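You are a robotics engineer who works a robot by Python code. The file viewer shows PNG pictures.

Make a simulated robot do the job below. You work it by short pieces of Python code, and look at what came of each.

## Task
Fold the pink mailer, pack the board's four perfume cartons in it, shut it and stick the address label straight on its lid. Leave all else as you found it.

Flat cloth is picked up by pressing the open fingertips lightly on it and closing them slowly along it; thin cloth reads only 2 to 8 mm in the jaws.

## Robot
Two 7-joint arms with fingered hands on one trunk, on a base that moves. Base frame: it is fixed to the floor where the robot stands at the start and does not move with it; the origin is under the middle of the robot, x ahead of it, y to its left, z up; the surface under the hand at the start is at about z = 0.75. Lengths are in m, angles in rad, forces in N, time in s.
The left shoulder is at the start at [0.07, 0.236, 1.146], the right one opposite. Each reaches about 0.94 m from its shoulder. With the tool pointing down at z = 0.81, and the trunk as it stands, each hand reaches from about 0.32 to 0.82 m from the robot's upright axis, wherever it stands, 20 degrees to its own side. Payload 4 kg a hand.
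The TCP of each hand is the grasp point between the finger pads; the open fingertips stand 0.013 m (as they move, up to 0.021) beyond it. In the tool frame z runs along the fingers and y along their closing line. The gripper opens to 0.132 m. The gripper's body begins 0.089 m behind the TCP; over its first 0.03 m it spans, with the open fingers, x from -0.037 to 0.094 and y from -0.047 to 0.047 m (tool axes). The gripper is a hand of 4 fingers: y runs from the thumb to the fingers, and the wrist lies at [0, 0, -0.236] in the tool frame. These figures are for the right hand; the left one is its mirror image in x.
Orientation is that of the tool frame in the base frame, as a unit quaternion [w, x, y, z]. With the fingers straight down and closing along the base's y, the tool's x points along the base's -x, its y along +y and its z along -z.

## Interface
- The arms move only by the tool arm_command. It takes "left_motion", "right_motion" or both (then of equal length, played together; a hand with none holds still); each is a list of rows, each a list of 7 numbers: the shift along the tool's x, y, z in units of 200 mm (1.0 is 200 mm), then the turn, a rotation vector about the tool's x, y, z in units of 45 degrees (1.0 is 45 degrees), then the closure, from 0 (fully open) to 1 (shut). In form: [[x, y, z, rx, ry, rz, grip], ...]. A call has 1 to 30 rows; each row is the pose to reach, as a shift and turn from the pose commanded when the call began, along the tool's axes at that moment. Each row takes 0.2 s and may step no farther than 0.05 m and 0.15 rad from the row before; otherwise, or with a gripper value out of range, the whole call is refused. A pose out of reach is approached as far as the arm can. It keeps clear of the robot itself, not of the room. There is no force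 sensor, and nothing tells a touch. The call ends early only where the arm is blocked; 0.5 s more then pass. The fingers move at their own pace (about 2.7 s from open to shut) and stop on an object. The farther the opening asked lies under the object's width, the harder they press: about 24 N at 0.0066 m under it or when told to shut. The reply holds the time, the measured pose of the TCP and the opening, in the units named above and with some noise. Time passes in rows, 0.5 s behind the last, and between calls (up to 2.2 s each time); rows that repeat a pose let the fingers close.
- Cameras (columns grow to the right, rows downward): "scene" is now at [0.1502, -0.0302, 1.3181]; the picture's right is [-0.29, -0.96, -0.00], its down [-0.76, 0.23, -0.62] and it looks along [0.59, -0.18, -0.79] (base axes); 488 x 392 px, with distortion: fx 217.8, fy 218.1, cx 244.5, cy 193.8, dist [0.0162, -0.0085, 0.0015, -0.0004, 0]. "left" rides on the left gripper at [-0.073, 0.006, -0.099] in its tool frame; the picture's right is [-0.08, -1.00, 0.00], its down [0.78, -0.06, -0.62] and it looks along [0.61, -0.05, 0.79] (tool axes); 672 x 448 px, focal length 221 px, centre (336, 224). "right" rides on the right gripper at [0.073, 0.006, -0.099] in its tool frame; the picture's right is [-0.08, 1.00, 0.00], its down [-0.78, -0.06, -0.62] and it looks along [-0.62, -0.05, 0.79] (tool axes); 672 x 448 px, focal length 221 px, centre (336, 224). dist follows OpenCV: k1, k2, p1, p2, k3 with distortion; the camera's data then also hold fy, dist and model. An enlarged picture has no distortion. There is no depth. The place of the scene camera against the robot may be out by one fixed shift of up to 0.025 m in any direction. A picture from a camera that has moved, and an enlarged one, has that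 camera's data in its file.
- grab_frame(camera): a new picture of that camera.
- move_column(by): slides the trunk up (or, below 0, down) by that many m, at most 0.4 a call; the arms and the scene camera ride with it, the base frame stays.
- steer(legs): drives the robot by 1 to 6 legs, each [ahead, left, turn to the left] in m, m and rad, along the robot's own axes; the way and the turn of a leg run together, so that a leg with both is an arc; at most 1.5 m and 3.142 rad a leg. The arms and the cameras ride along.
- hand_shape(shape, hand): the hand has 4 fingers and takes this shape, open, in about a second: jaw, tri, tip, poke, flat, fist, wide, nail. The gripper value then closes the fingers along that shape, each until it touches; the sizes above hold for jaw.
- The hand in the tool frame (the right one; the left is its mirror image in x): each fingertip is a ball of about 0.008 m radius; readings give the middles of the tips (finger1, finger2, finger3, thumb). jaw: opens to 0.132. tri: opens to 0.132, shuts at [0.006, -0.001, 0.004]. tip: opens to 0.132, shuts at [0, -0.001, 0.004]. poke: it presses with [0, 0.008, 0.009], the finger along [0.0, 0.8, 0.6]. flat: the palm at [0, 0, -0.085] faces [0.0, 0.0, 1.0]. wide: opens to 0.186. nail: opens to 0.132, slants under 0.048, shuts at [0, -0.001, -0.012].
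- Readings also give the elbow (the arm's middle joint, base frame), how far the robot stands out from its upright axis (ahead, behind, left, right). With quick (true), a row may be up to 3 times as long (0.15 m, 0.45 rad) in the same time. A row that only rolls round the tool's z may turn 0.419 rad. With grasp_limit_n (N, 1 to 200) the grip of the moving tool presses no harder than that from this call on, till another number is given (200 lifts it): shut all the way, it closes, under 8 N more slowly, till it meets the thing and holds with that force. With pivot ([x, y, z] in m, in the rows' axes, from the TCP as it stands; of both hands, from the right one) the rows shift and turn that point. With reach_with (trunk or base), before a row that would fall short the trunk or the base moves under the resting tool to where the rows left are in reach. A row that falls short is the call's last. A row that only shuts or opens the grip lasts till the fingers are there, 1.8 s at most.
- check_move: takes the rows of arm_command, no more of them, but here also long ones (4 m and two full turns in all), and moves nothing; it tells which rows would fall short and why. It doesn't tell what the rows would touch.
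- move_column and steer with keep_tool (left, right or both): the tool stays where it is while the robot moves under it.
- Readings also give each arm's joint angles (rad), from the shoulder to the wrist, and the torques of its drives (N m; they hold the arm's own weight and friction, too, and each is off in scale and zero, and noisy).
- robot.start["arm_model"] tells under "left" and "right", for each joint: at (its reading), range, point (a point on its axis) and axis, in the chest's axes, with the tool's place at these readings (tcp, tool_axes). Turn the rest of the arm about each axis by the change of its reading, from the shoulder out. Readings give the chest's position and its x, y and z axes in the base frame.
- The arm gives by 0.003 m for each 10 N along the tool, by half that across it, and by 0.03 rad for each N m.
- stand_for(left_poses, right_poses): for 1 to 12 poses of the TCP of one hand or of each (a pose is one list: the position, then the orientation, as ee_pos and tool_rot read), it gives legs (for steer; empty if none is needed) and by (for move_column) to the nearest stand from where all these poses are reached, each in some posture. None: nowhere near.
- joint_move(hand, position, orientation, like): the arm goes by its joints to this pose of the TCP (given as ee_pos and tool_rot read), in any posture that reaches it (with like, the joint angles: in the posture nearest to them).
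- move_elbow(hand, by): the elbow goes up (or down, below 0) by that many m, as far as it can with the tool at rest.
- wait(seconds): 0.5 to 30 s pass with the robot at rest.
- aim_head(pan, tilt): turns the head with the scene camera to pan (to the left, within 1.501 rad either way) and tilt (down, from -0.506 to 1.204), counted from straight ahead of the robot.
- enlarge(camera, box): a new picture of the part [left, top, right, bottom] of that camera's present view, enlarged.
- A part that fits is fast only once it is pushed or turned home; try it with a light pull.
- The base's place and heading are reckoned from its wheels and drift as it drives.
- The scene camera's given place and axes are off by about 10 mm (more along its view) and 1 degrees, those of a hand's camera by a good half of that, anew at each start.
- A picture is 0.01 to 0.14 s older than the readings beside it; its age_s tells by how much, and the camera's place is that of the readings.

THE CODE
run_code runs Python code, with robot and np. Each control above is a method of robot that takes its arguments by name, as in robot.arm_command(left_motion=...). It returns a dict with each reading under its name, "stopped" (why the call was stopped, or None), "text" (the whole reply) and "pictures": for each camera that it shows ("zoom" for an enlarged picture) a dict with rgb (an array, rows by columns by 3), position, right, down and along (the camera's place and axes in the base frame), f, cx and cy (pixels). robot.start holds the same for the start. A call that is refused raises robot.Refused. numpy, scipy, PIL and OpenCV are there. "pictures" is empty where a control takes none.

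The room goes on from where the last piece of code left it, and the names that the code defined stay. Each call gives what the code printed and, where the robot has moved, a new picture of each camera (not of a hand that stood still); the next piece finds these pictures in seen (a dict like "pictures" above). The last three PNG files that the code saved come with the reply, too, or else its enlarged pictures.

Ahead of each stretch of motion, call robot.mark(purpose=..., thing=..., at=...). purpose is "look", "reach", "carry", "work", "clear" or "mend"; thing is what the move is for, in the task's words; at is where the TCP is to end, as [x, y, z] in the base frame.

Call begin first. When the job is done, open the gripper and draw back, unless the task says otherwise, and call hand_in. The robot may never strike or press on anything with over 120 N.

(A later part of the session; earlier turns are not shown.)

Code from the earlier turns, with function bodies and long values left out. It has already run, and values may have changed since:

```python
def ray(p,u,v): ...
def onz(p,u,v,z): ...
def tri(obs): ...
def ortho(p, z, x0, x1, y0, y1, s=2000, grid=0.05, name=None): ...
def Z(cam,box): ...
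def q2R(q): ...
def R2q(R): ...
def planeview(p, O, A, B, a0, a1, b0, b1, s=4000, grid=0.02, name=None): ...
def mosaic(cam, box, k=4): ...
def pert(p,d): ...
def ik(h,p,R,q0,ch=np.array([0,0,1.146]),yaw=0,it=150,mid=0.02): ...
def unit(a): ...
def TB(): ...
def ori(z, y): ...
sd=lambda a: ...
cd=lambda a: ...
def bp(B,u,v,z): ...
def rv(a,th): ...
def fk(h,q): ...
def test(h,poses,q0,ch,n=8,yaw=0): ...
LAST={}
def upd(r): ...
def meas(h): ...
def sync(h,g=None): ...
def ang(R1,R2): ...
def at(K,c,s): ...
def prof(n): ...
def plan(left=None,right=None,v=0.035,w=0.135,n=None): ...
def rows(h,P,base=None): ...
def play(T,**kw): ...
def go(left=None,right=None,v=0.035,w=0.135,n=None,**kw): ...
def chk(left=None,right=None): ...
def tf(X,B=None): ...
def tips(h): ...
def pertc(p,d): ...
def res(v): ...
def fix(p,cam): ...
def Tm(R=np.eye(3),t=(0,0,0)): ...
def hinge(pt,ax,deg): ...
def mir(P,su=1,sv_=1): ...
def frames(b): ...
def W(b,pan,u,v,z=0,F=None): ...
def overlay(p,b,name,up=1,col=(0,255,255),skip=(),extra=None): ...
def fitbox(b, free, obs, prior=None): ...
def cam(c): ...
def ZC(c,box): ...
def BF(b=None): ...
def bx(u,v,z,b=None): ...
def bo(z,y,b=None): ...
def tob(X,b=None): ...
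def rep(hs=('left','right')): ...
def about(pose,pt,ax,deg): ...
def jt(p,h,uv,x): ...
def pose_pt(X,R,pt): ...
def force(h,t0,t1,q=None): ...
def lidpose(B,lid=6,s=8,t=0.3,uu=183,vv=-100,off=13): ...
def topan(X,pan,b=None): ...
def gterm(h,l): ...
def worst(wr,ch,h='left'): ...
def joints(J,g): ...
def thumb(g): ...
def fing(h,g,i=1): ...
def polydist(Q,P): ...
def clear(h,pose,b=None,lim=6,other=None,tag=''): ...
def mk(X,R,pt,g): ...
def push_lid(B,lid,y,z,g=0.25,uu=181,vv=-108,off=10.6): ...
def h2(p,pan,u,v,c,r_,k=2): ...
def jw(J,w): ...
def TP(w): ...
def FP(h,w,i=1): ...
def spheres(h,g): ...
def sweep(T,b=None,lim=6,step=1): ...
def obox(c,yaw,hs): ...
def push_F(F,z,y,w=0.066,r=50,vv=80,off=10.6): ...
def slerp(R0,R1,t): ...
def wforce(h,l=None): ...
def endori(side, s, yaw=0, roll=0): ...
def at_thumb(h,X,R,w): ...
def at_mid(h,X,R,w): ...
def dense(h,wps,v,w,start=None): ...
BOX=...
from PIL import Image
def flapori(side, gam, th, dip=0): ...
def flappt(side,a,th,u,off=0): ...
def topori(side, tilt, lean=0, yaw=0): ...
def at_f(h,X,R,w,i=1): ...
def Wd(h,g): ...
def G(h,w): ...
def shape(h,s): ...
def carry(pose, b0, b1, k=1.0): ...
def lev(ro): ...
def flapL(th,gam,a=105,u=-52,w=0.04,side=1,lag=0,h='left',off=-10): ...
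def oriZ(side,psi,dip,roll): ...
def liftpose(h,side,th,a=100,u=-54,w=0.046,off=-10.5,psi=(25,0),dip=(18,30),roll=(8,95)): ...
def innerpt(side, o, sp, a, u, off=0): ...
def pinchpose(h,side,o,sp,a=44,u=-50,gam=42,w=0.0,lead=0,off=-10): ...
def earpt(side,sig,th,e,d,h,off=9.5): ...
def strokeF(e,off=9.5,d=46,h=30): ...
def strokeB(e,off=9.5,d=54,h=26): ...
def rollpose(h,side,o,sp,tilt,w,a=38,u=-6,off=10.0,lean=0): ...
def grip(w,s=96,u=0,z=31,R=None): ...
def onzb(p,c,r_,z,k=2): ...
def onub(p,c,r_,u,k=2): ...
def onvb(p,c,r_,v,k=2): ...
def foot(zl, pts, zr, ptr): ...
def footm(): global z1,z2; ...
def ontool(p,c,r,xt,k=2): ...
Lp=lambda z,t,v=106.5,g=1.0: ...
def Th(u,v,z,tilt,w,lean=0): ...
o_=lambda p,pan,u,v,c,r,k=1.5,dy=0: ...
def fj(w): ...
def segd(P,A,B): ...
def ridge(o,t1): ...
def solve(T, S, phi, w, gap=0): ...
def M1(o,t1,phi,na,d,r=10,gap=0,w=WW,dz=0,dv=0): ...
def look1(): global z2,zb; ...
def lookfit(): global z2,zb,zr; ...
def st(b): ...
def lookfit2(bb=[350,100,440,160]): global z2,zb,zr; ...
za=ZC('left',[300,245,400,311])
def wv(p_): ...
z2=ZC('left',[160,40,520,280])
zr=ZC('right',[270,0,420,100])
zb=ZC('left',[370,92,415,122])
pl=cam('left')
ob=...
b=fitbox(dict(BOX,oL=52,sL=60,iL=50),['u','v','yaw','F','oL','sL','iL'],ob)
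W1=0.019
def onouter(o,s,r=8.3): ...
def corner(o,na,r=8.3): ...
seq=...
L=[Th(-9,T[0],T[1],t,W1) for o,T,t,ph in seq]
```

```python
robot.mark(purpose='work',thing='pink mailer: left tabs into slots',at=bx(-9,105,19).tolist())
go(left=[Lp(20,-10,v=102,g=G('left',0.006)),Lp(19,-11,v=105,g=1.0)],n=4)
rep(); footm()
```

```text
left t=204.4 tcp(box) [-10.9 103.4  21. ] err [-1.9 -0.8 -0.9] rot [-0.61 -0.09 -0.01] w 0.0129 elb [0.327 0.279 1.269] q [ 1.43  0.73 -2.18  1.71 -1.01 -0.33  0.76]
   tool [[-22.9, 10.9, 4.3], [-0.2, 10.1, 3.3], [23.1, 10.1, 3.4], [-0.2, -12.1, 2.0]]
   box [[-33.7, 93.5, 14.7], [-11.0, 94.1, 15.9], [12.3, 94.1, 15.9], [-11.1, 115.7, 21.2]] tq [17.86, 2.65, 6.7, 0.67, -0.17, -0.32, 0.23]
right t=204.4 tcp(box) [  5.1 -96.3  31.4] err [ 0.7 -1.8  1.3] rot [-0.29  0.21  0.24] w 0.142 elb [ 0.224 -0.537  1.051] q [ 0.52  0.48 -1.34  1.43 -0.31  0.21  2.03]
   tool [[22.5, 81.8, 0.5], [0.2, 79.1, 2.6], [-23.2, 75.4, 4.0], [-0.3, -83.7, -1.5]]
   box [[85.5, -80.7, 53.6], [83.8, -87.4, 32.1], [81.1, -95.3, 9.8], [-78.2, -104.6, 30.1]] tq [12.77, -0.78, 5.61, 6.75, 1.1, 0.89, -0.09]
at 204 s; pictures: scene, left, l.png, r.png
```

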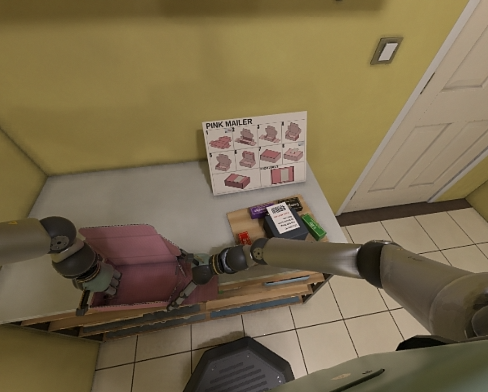

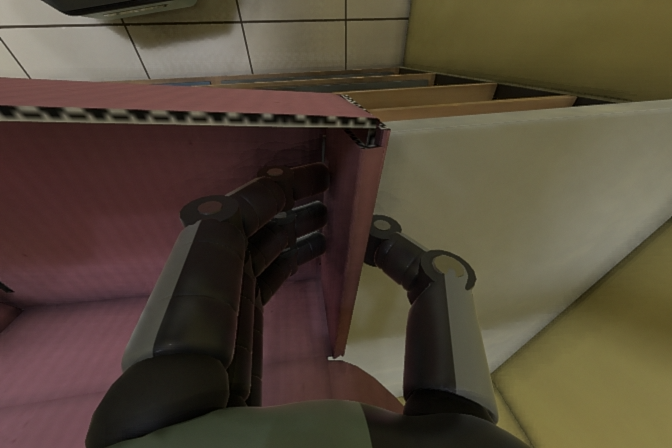

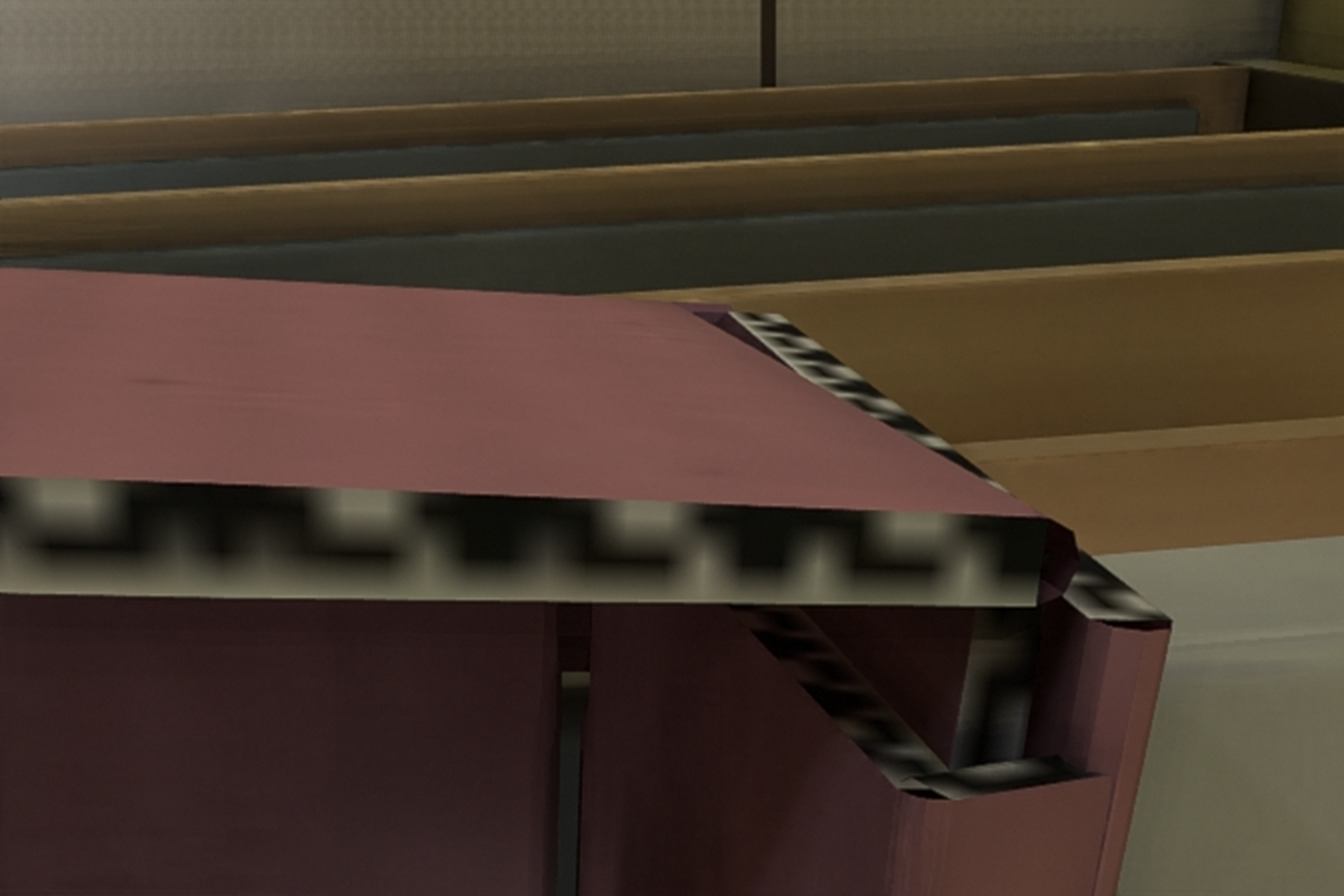

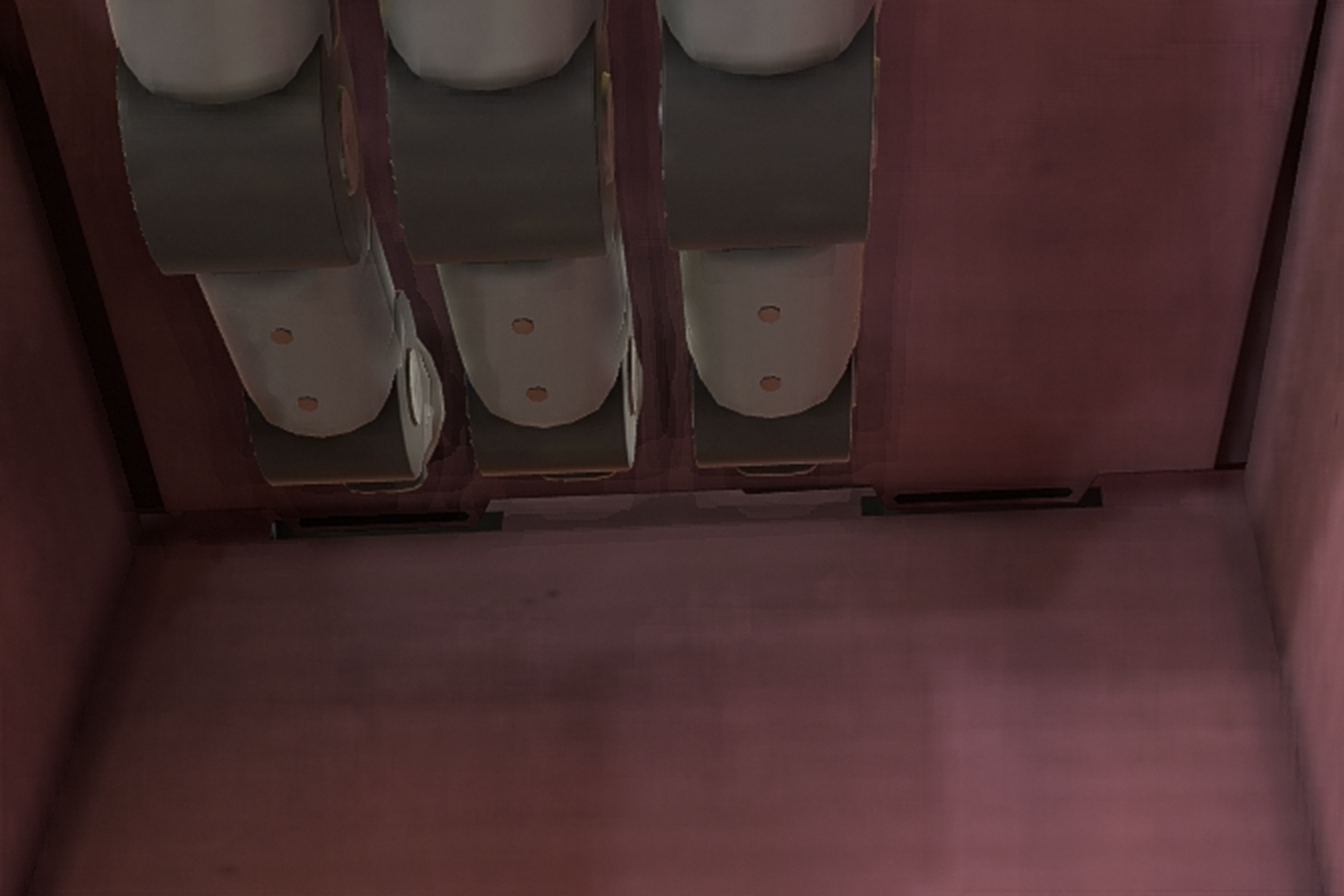

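```python
def tabzoom(br=[288,72,330,100],bl=[305,125,377,173]):
    global za,zb
    za=ZC('right',br); Image.fromarray(np.clip(za['rgb']*2.2,0,255).astype(np.uint8)).resize((1344,896),Image.LANCZOS).save('a.png')
    zb=ZC('left',bl); Image.fromarray(np.clip(zb['rgb']*2.2,0,255).astype(np.uint8)).resize((1344,896),Image.LANCZOS).save('b.png')
tabzoom()
```

```text
at 204 s; pictures: a.png, b.png
```

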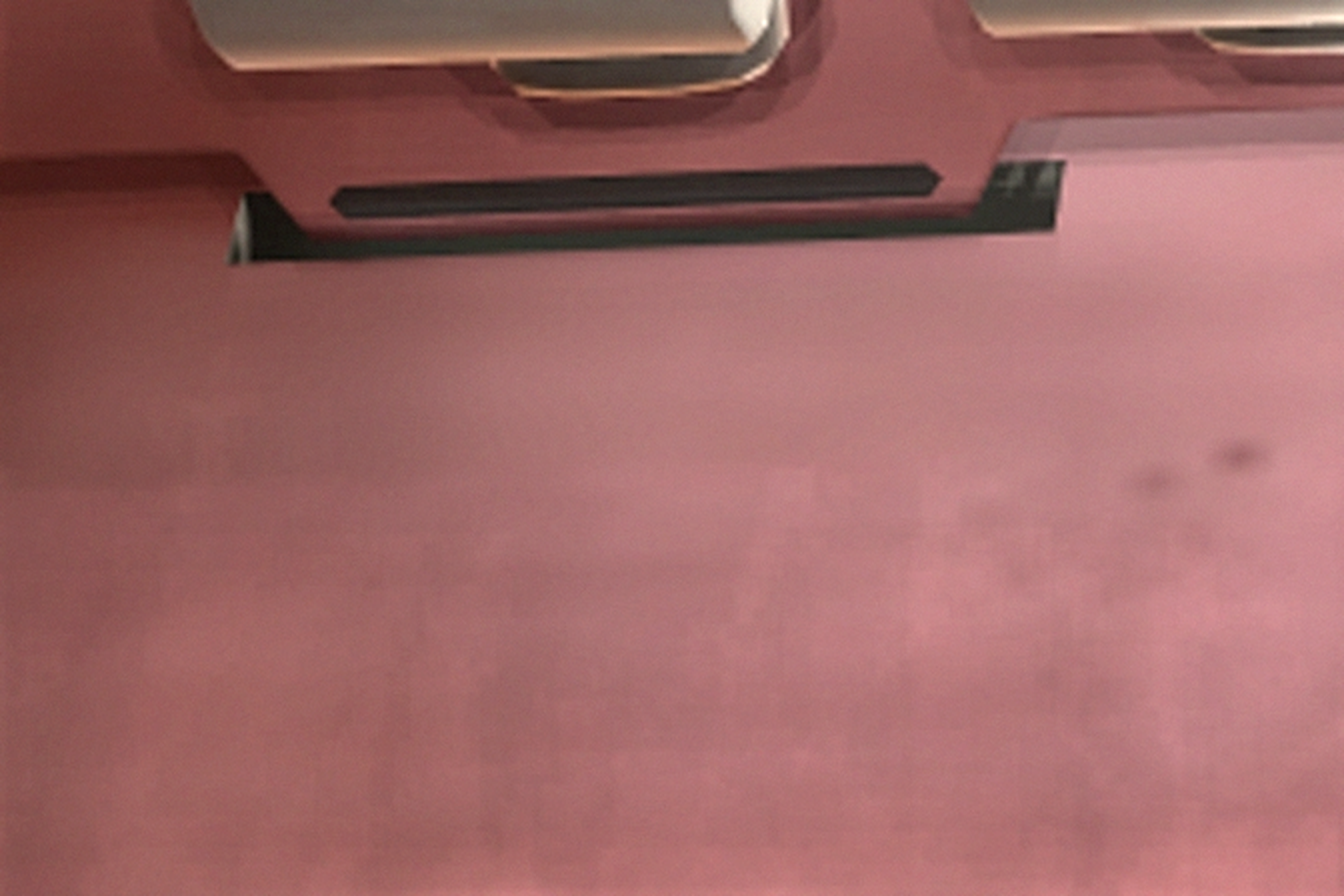

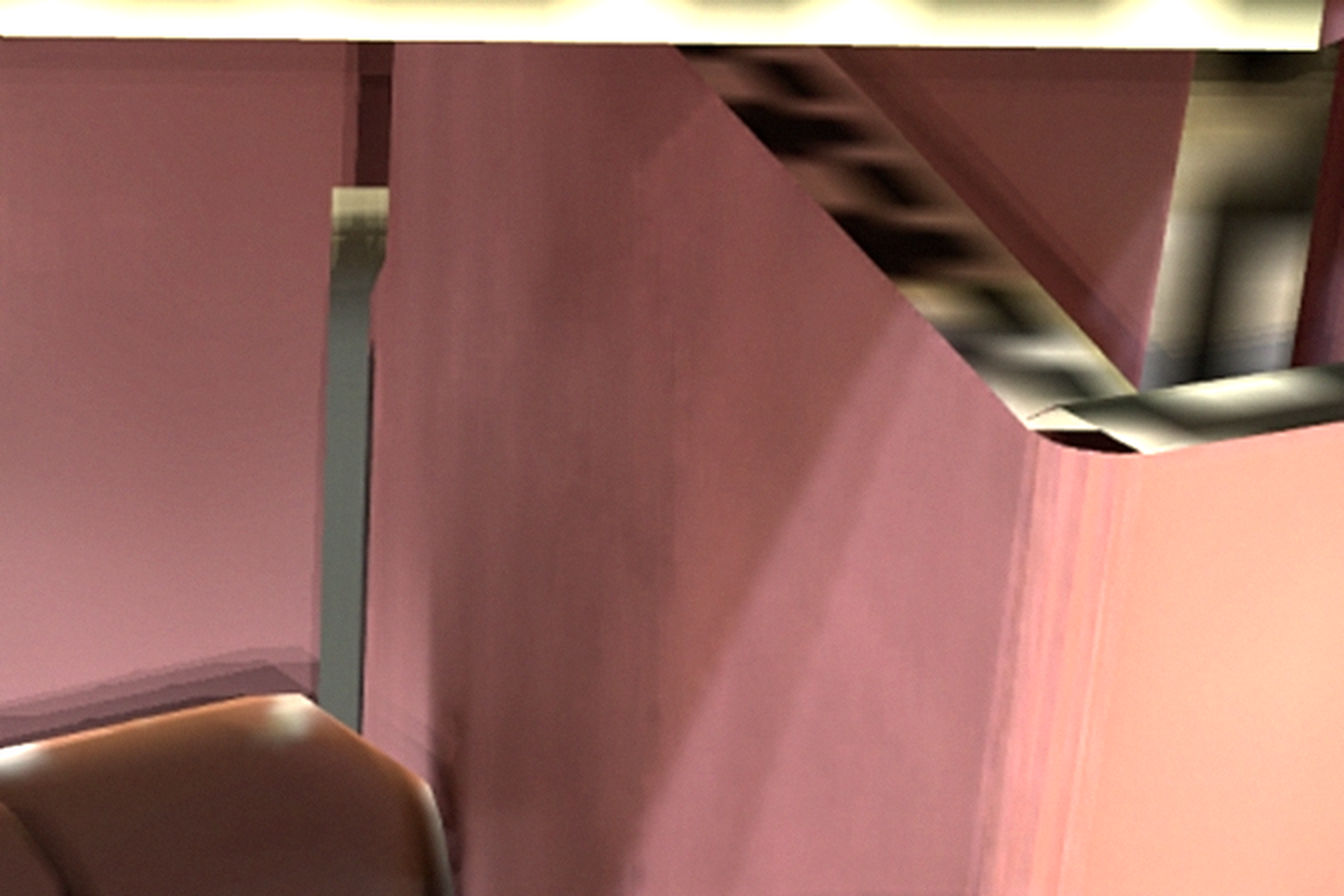

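```python
go(left=[Lp(17,-12,v=104,g=1.0),Lp(16.5,-12,v=99,g=G('left',0.022))],n=4)
rep(); footm()
```

```text
left t=206.1 tcp(box) [-9.  99.6 18.7] err [ 0.1  1.2 -0.7] rot [ 0.01 -0.1  -0.02] w 0.0233 elb [0.333 0.271 1.262] q [ 1.41  0.7  -2.18  1.7  -1.03 -0.36  0.8 ]
   tool [[-23.6, 14.9, 2.9], [-0.4, 15.0, 3.0], [23.5, 15.5, 2.9], [0.4, -18.2, 1.9]]
   box [[-32.6, 85.7, 12.7], [-9.4, 85.6, 12.6], [14.5, 85.1, 12.7], [-8.6, 117.8, 20.6]] tq [20.15, 1.75, 8.89, 2.0, 0.36, 0.11, 0.22]
right t=206.1 tcp(box) [  5.2 -96.1  31.4] err [ 0.7 -1.6  1.3] rot [-0.29  0.21  0.24] w 0.142 elb [ 0.224 -0.537  1.051] q [ 0.52  0.48 -1.34  1.43 -0.31  0.21  2.03]
   tool [[22.5, 81.8, 0.5], [0.2, 79.1, 2.6], [-23.2, 75.4, 4.0], [-0.3, -83.7, -1.5]]
   box [[85.6, -80.5, 53.6], [83.8, -87.2, 32.1], [81.2, -95.0, 9.8], [-78.1, -104.4, 30.1]] tq [12.84, -0.88, 5.52, 6.81, 1.0, 1.02, -0.08]
at 206 s; pictures: scene, left, l.png, r.png
```

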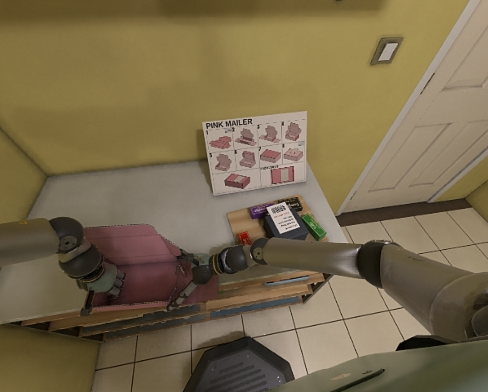

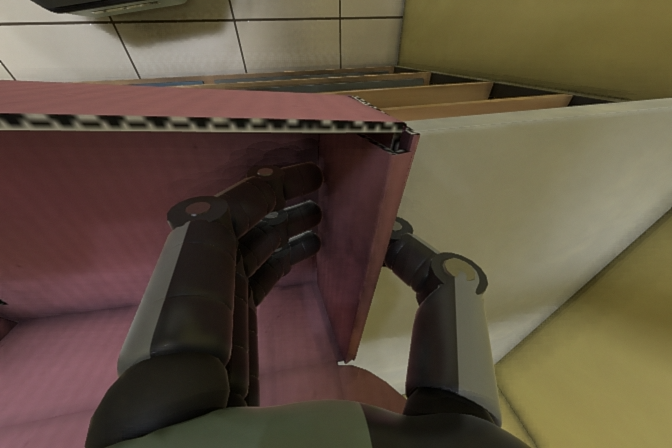

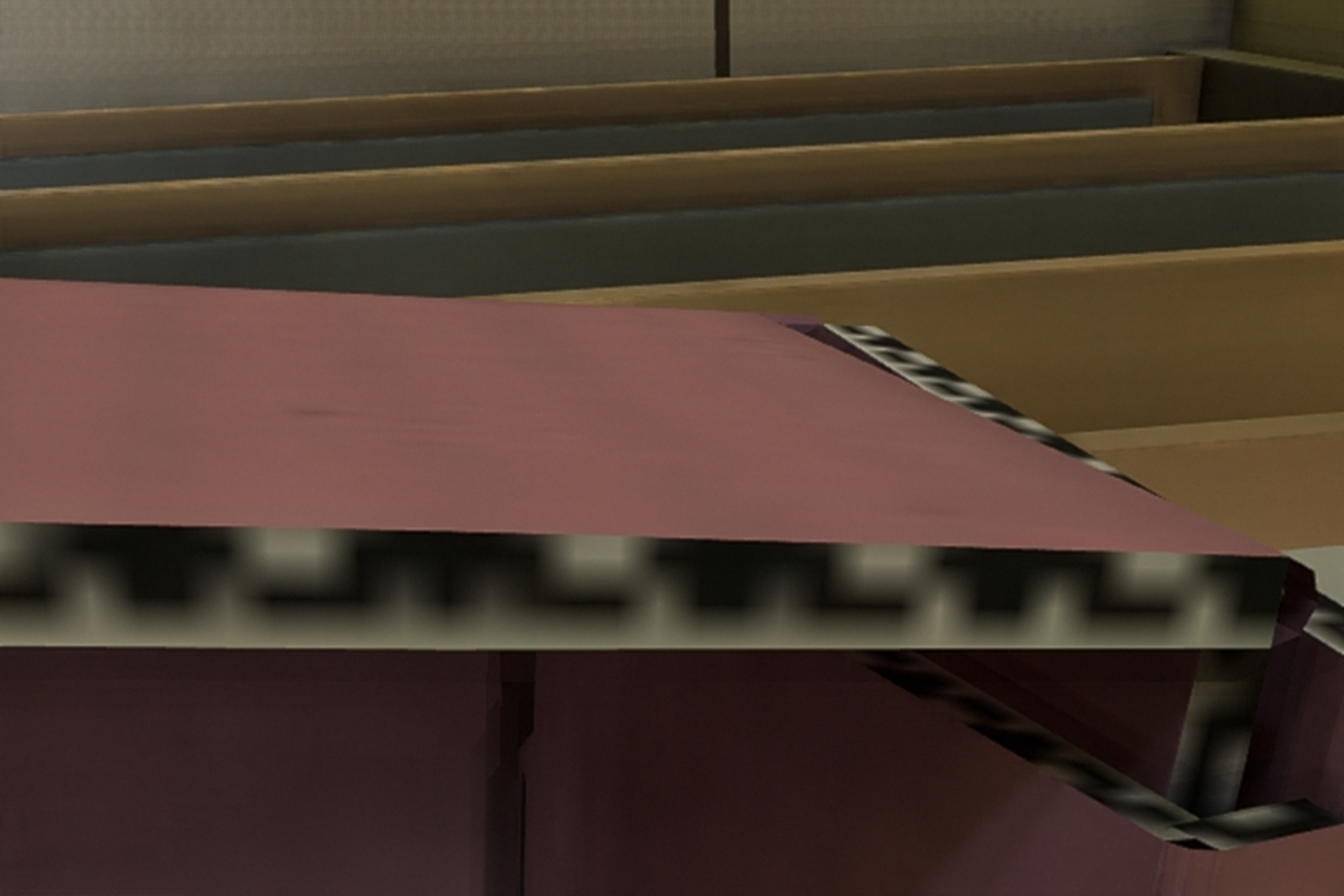

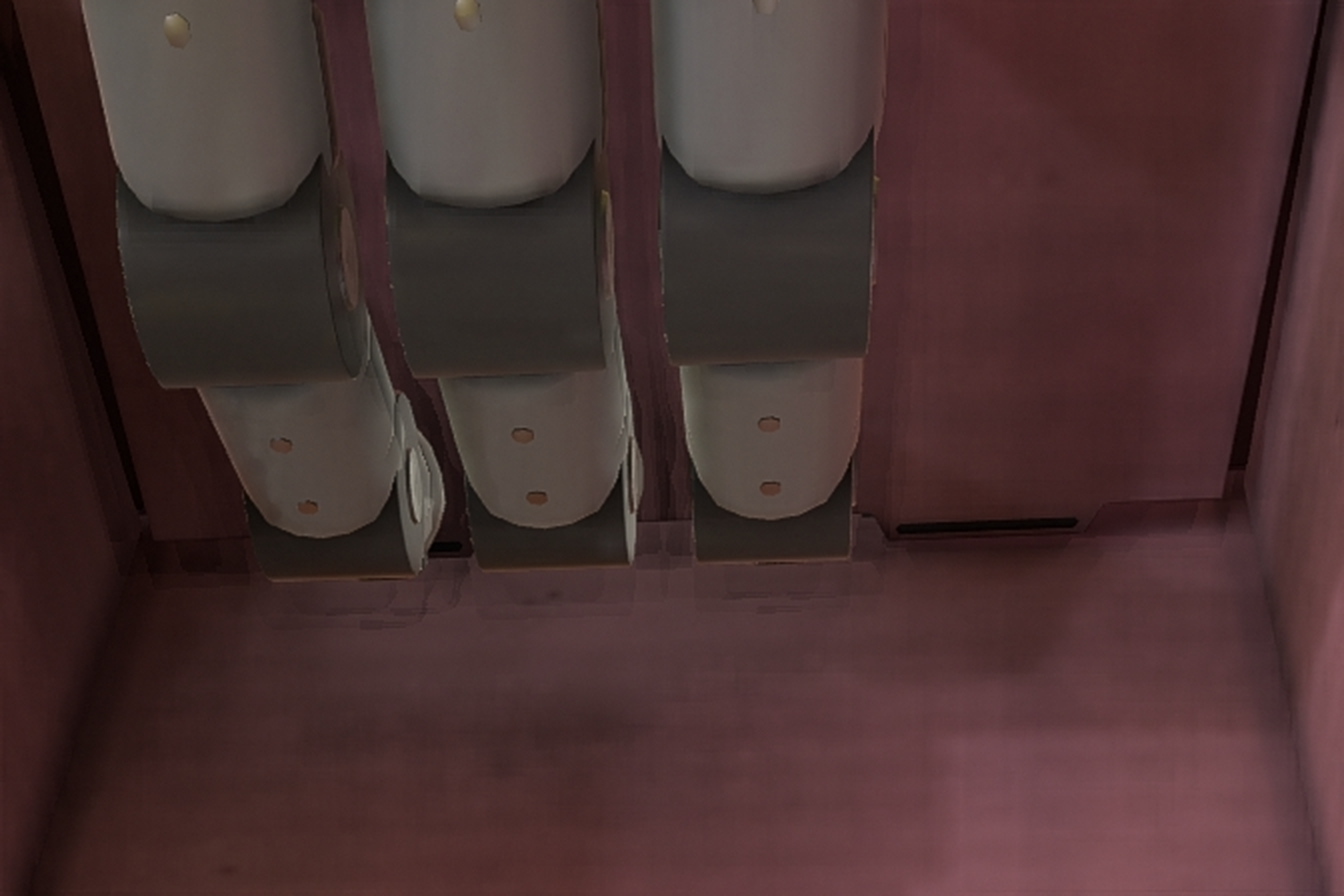

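```python
zb=ZC('left',[365,122,425,162]); Image.fromarray(np.clip(zb['rgb']*2.0,0,255).astype(np.uint8)).resize((1344,896),Image.LANCZOS).save('b.png')
print('ear front top corner',onvb(zr,305,46,105.3),'front tip top',onvb(zr,573,182,105.3),'front tip bottom',onvb(zr,578,624,105.3),'front hinge bottom',onvb(zr,104,680,105.3))
print('ear back top corner',onvb(zr,912,38,105.3),'back tip top',onvb(zr,662,226,105.3),'tip bottom',onvb(zr,708,657,105.3),'hinge bottom',onvb(zr,1206,640,105.3),'top far',onvb(zr,1165,2,105.3))
print('slot',onzb(zr,823,692,1),onzb(zr,823,673,1))
```

```text
ear front top corner [-31.6 105.3  58.9] front tip top [ -5.8 105.3  47.4] front tip bottom [ -8.1 105.3   6.2] front hinge bottom [-68.  105.3   2. ]
ear back top corner [ 28.  105.3  56.7] back tip top [  3.2 105.3  43.4] tip bottom [  7.6 105.3   1.9] hinge bottom [ 67.2 105.3   1.7] top far [ 51.8 105.3  58.1]
slot [21.5 98.3  1. ] [ 21.6 102.6   1. ]
at 206 s; pictures: b.png
```

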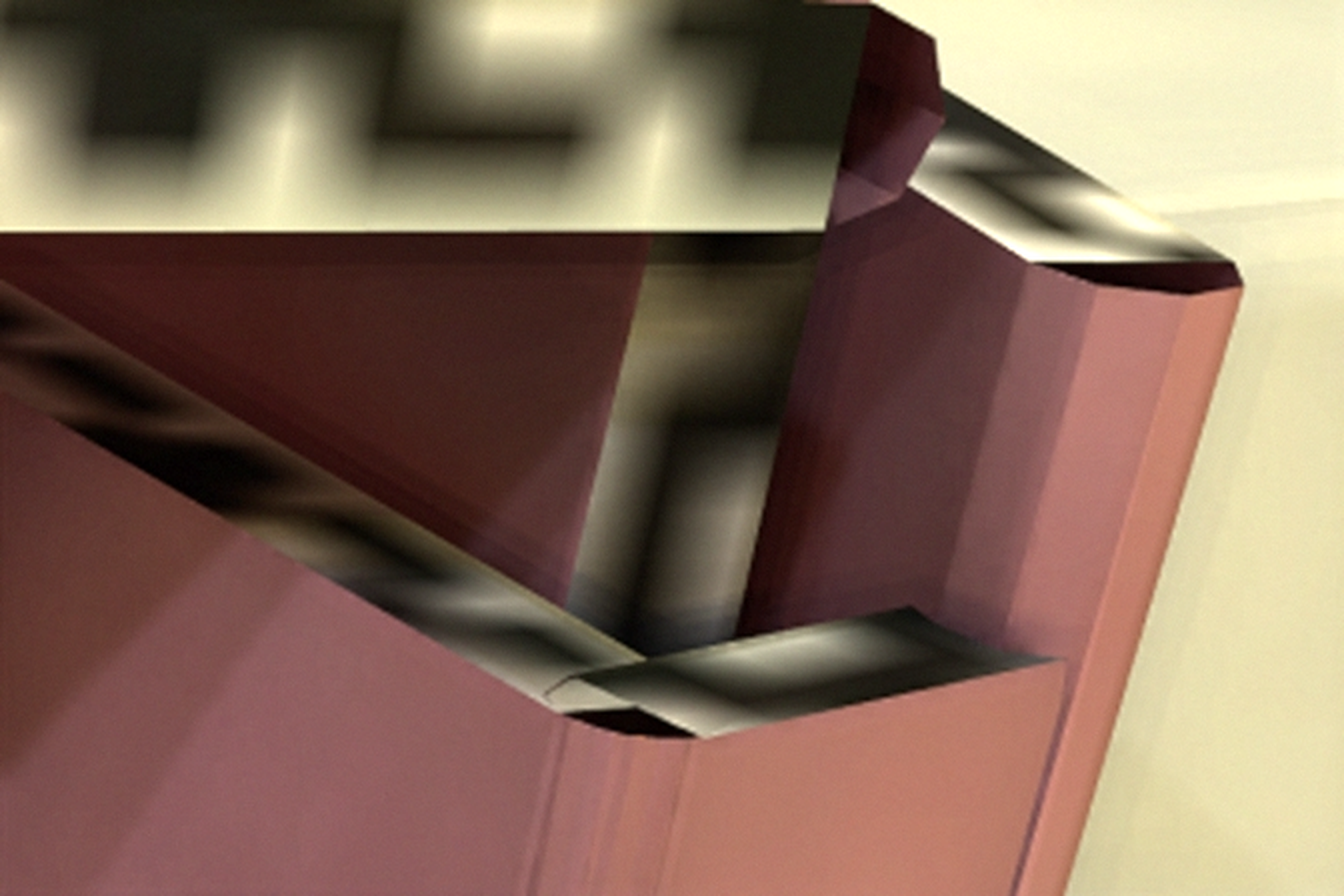

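```python
P={n:onub(zb,c,r,-66.5) for n,c,r in [('in1',908,606),('out1',1064,658),('in2',565,680),('out2',705,737),('iwall_out_top',560,714),('iwall_in_top',648,660),('iw_out_low',0,395),('iw_in_low',0,280)]}
for k_,v_ in P.items(): print(k_,v_)
def a_(p,q): d=np.array(q)-np.array(p); return round(float(np.degrees(np.arctan2(d[2],d[1]))),1), round(float(np.linalg.norm(d)),2)
print('spine out',a_(P['out1'],P['out2']),'in',a_(P['in1'],P['in2']),'thick',a_(P['in1'],P['out1']))
print('outer top',onub(zb,1030,262,-71),onub(zb,1235,262,-71),'front wall corner',onzb(zb,870,3,63),onzb(zb,828,230,63))
```

```text
in1 [-66.5 108.1  58.4]
out1 [-66.5 109.3  60.2]
in2 [-66.5 102.4  60.9]
out2 [-66.5 103.4  62.7]
iwall_out_top [-66.5 101.9  61.9]
iwall_in_top [-66.5 103.7  60.2]
iw_out_low [-66.5  98.7  50.4]
iw_in_low [-66.5 100.3  45.3]
spine out (157.0, 6.41) in (156.3, 6.22) thick (56.3, 2.16)
outer top [-71.  107.7  59.6] [-71.  110.4  59.5] front wall corner [-74.5 103.   63. ] [-72.2 103.2  63. ]
at 206 s; pictures: none, as the robot has not moved
```

```python
z=ZC('scene',[200,118,262,168]); Image.fromarray(z['rgb']).resize((976,784),Image.LANCZOS).save('a.png')
z=ZC('scene',[250,113,312,163]); Image.fromarray(z['rgb']).resize((976,784),Image.LANCZOS).save('b.png')
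z=ZC('scene',[203,145,275,203]); Image.fromarray(z['rgb']).resize((976,784),Image.LANCZOS).save('c.png')
```

```text
at 206 s; pictures: a.png, b.png, c.png
```

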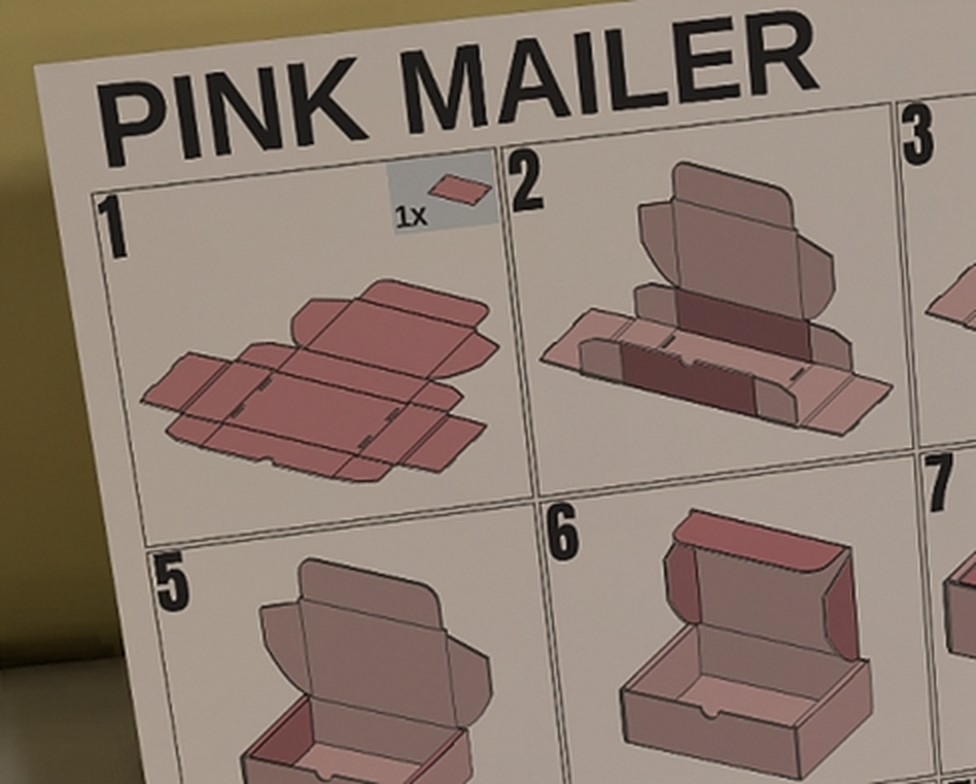

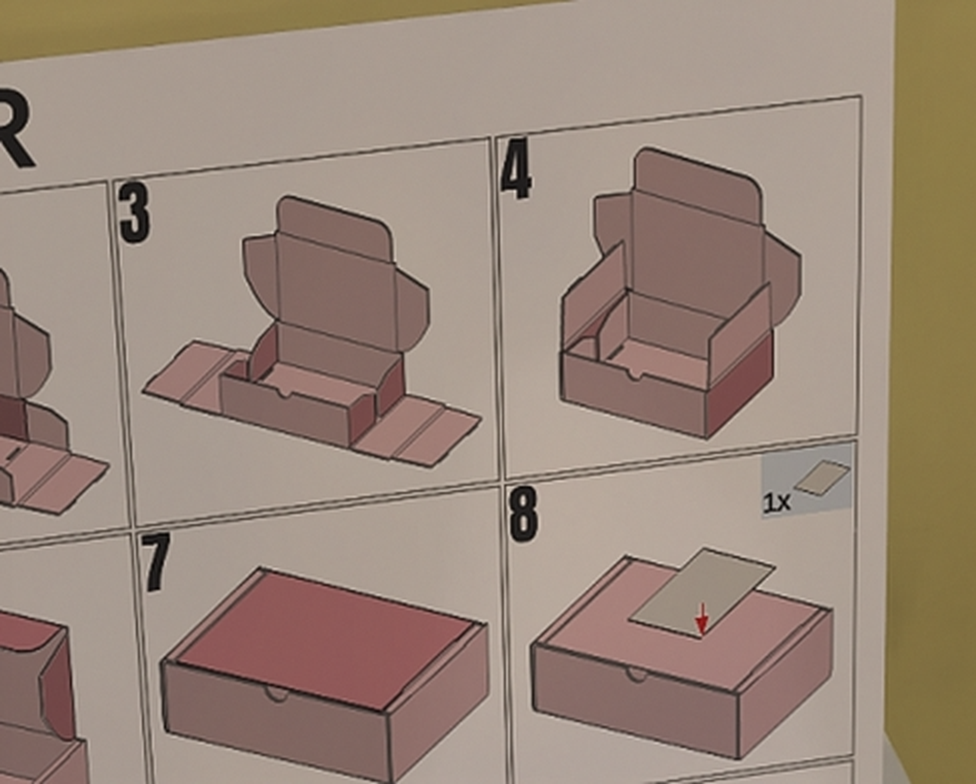

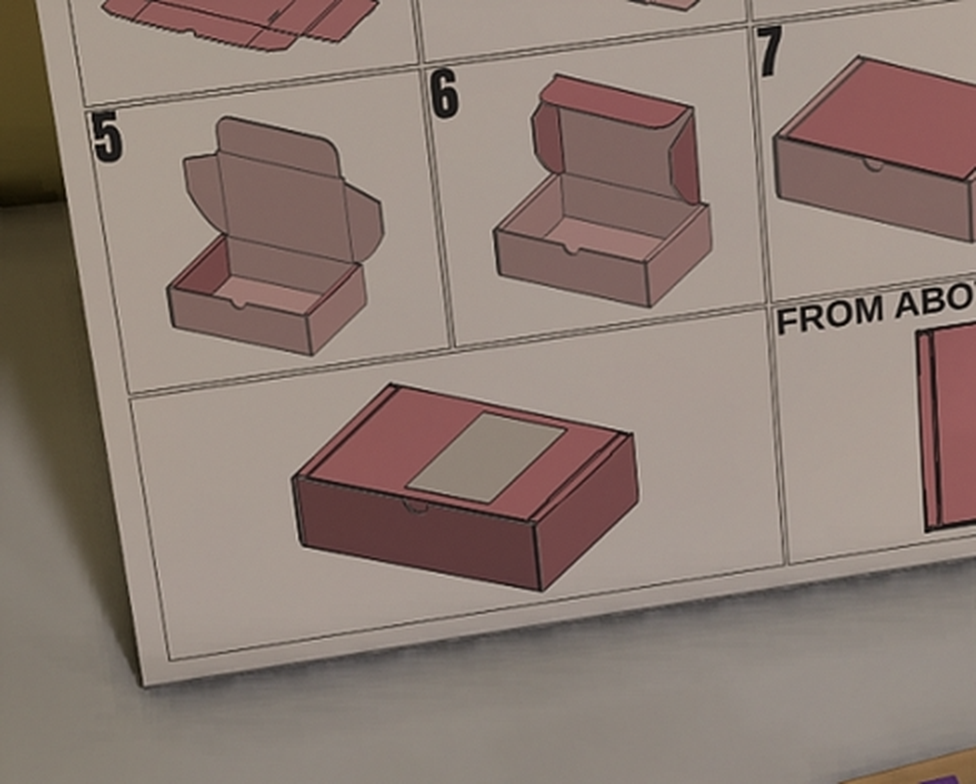

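```python
REL=[Th(-9,132,21,-6,0.06),Th(-9,148,22,0,0.10),Th(-7,165,46,10,0.10),Th(-5,168,54,30,0.055)]
for p_,s_ in zip(REL,[(62,60,70),(50,55,56),(50,55,56),(50,55,56)]): clear('left',p_,dict(BOX,oL=s_[0],sL=s_[1],iL=s_[2],F=87,B=89),lim=4,tag=str(wv(p_)))
U2=4
def leanseq(o0=48.5):
    seq=[(o0,corner(o0,-15,13),45,-20,3,-3),(o0,corner(o0,-20),45,-20,4,-2),(62,corner(62,-15),42,-7,13,0),(76,corner(76,-10),36,7,27,2),(90,onouter(90,62,8.0),28,27,41,U2),(90,onouter(90,60,8),15,42,45,U2)]
    return seq,[Th(u,T[0],T[1],t,W1,ln) for o,T,t,ph,ln,u in seq]
seq,L=leanseq()
for p_,(o,T,t,ph,ln,u) in zip(L,seq):
    tot=ph+180-o; clear('left',p_,dict(BOX,oL=o,sL=tot/2,iL=tot/2,F=87,B=89),lim=3,tag=str(wv(p_)))
PIN=lambda z,t=8,v=106,g=1.0,ln=45: mk(bx(U2,v,z),topori(1,t,ln),[0,0,0.003],g)
clear('left',PIN(60),dict(BOX,oL=90,sL=73,iL=107,F=87,B=89),lim=3)
r=chk(left=REL+L+[PIN(60),PIN(48)])
ch=np.array(LAST['chest position']); q=test('left',[(str(i),p_[0],p_[1]) for i,p_ in enumerate(REL+L+[PIN(60)])],LAST['left_joint_pos'] if 'left_joint_pos' in LAST else LAST[[k for k in LAST if 'joint' in k and 'left' in k][0]],ch)
```

```text
((np.float64(0.497), 0.355), 0.157) [-9, 92, 21] f1T-base:4 f2T-base:4 f3T-base:4 thm-oL:-7 thm-sL:-7 thm-iL:-3
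((np.float64(0.498), 0.363), 0.178) [-9, 88, 26] thm-oL:-9 thm-sL:-9 thm-iL:-8
((np.float64(0.502), 0.383), 0.237) [-7, 107, 60] 
((np.float64(0.561), 0.389), 0.344) [-5, 138, 76] 
((np.float64(0.62), 0.374), 0.408) [-3, 152, 61] f1T-iL:2
((np.float64(0.615), 0.376), 0.404) [-2, 147, 62] thT-oL:-2 thT-sL:-2 f1T-iL:0 f2T-iL:2 thT-iL:2
((np.float64(0.572), 0.395), 0.381) [-1, 134, 70] thT-oL:-2 thT-sL:-2 f1T-iL:2 thT-iL:3
((np.float64(0.514), 0.408), 0.34) [0, 118, 75] thT-oL:-2 thT-sL:-2 f1T-iL:2
((np.float64(0.469), 0.409), 0.288) [1, 100, 74] thT-oL:-2 thT-sL:-2 f1T-iL:3
((np.float64(0.445), 0.407), 0.246) [1, 98, 68] thT-oL:-2 thT-sL:-1 f1T-iL:-0
 [2, 106, 62] f1T-eFL:1 f2T-oL:1 thT-oL:-2 f2T-sL:-2 f3T-sL:2 thT-sL:-0 f1T-iL:-2 f2T-iL:-4 f3T-iL:2
every row is in reach
left fingertips at the last pose, as now bent (base frame): [[0.44, 0.13, 0.786], [0.457, 0.129, 0.802], [0.473, 0.128, 0.818], [0.463, 0.161, 0.798]]
0         [ 1.2   0.83 -1.84  1.67 -1.12 -0.38  0.61] err 0.000 0.00 w0.000 elb [0.3  0.3  1.22]
1         [ 1.15  0.89 -1.74  1.67 -1.1  -0.3   0.51] err 0.000 0.00 w0.000 elb [0.28 0.32 1.22]
2         [ 1.19  1.01 -1.69  1.65 -1.07 -0.07  0.38] err 0.000 0.00 w0.000 elb [0.25 0.35 1.24]
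3         [ 1.19  1.06 -1.71  1.37 -1.02  0.43  0.1 ] err 0.000 0.00 w0.000 elb [0.24 0.35 1.25]
4         [ 1.15  0.97 -1.84  1.05 -0.92  0.87 -0.05] err 0.000 0.00 w0.000 elb [0.26 0.34 1.23]
5         [ 1.12  0.99 -1.79  1.08 -0.91  0.83 -0.04] err 0.000 0.00 w0.000 elb [0.25 0.34 1.22]
6         [ 0.86  1.16 -1.41  1.36 -0.82  0.57  0.06] err 0.000 0.00 w0.000 elb [0.19 0.37 1.22]
7         [ 0.39  1.29 -1.01  1.68 -0.51  0.28  0.13] err 0.000 0.00 w0.000 elb [0.12 0.39 1.22]
8         [ 0.13  1.32 -0.95  1.87 -0.1  -0.    0.05] err 0.000 0.00 w0.000 elb [0.09 0.4  1.22]
9         [ 0.1   1.3  -1.    1.96  0.05 -0.28 -0.16] err 0.000 0.00 w0.000 elb [0.09 0.39 1.21]
10        [ 0.1   1.28 -1.01  1.97  0.08 -0.39 -0.27] err 0.000 0.00 w0.000 elb [0.09 0.39 1.2 ]
at 206 s; pictures: scene
```

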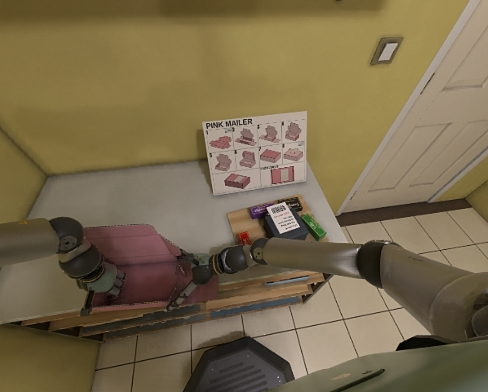

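```python
REL=[Th(-9,128,21,-7,0.058),Th(-9,149,22,1,0.10),Th(-8,170,28,10,0.10),Th(-6,173,48,22,0.085),Th(-5,168,53,35,0.045)]
for p_ in REL[2:]: clear('left',p_,dict(BOX,oL=49,sL=55,iL=58,F=87,B=89),lim=5)
robot.mark(purpose='mend',thing='pink mailer: left wall, grip anew with a fingertip for the ridge',at=REL[-1][0].tolist())
go(left=REL[:2],v=0.012)
go(left=REL[2:],v=0.025)
rep()
z2=ZC('left',[160,40,520,280]); overlay(z2,dict(BOX,oL=49,sL=55,iL=58,F=87,B=89),'l.png',2)
pr=cam('right'); overlay(pr,dict(BOX,oL=49,sL=55,iL=58,F=87,B=89),'r.png',2)
```

```text
[-8, 112, 42] 
 [-6, 126, 71] 
 [-5, 144, 75] 
left t=211.4 tcp(box) [ -5.6 144.   73.8] err [-0.6  0.4 -1.1] rot [-0.12  0.06 -0.19] w 0.0449 elb [0.257 0.349 1.273] q [ 1.4   1.02 -2.1   1.34 -0.79  0.66  0.18]
   tool [[-23.5, 29.6, 5.2], [0.5, 30.8, 4.8], [23.3, 30.8, 5.3], [0.1, -32.3, 4.2]]
   box [[-29.2, 116.9, 86.6], [-5.2, 116.1, 87.6], [17.6, 115.7, 87.2], [-5.5, 168.0, 51.8]] tq [19.56, 3.52, 9.09, 0.12, 0.09, 0.57, 0.27]
right t=211.4 tcp(box) [  4.3 -94.2  31.4] err [0.1 0.4 1.3] rot [-0.23  0.28  0.29] w 0.1419 elb [ 0.221 -0.54   1.047] q [ 0.52  0.48 -1.34  1.43 -0.31  0.21  2.03]
   tool [[22.5, 81.8, 0.5], [0.2, 79.1, 2.6], [-23.2, 75.4, 4.0], [-0.3, -83.7, -1.5]]
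   box [[84.8, -78.5, 53.5], [83.0, -85.2, 32.0], [80.3, -93.0, 9.7], [-78.9, -102.5, 30.2]] tq [12.72, 0.72, 5.28, 6.34, 0.87, 0.83, -0.07]
at 211 s; pictures: scene, left, l.png, r.png
```

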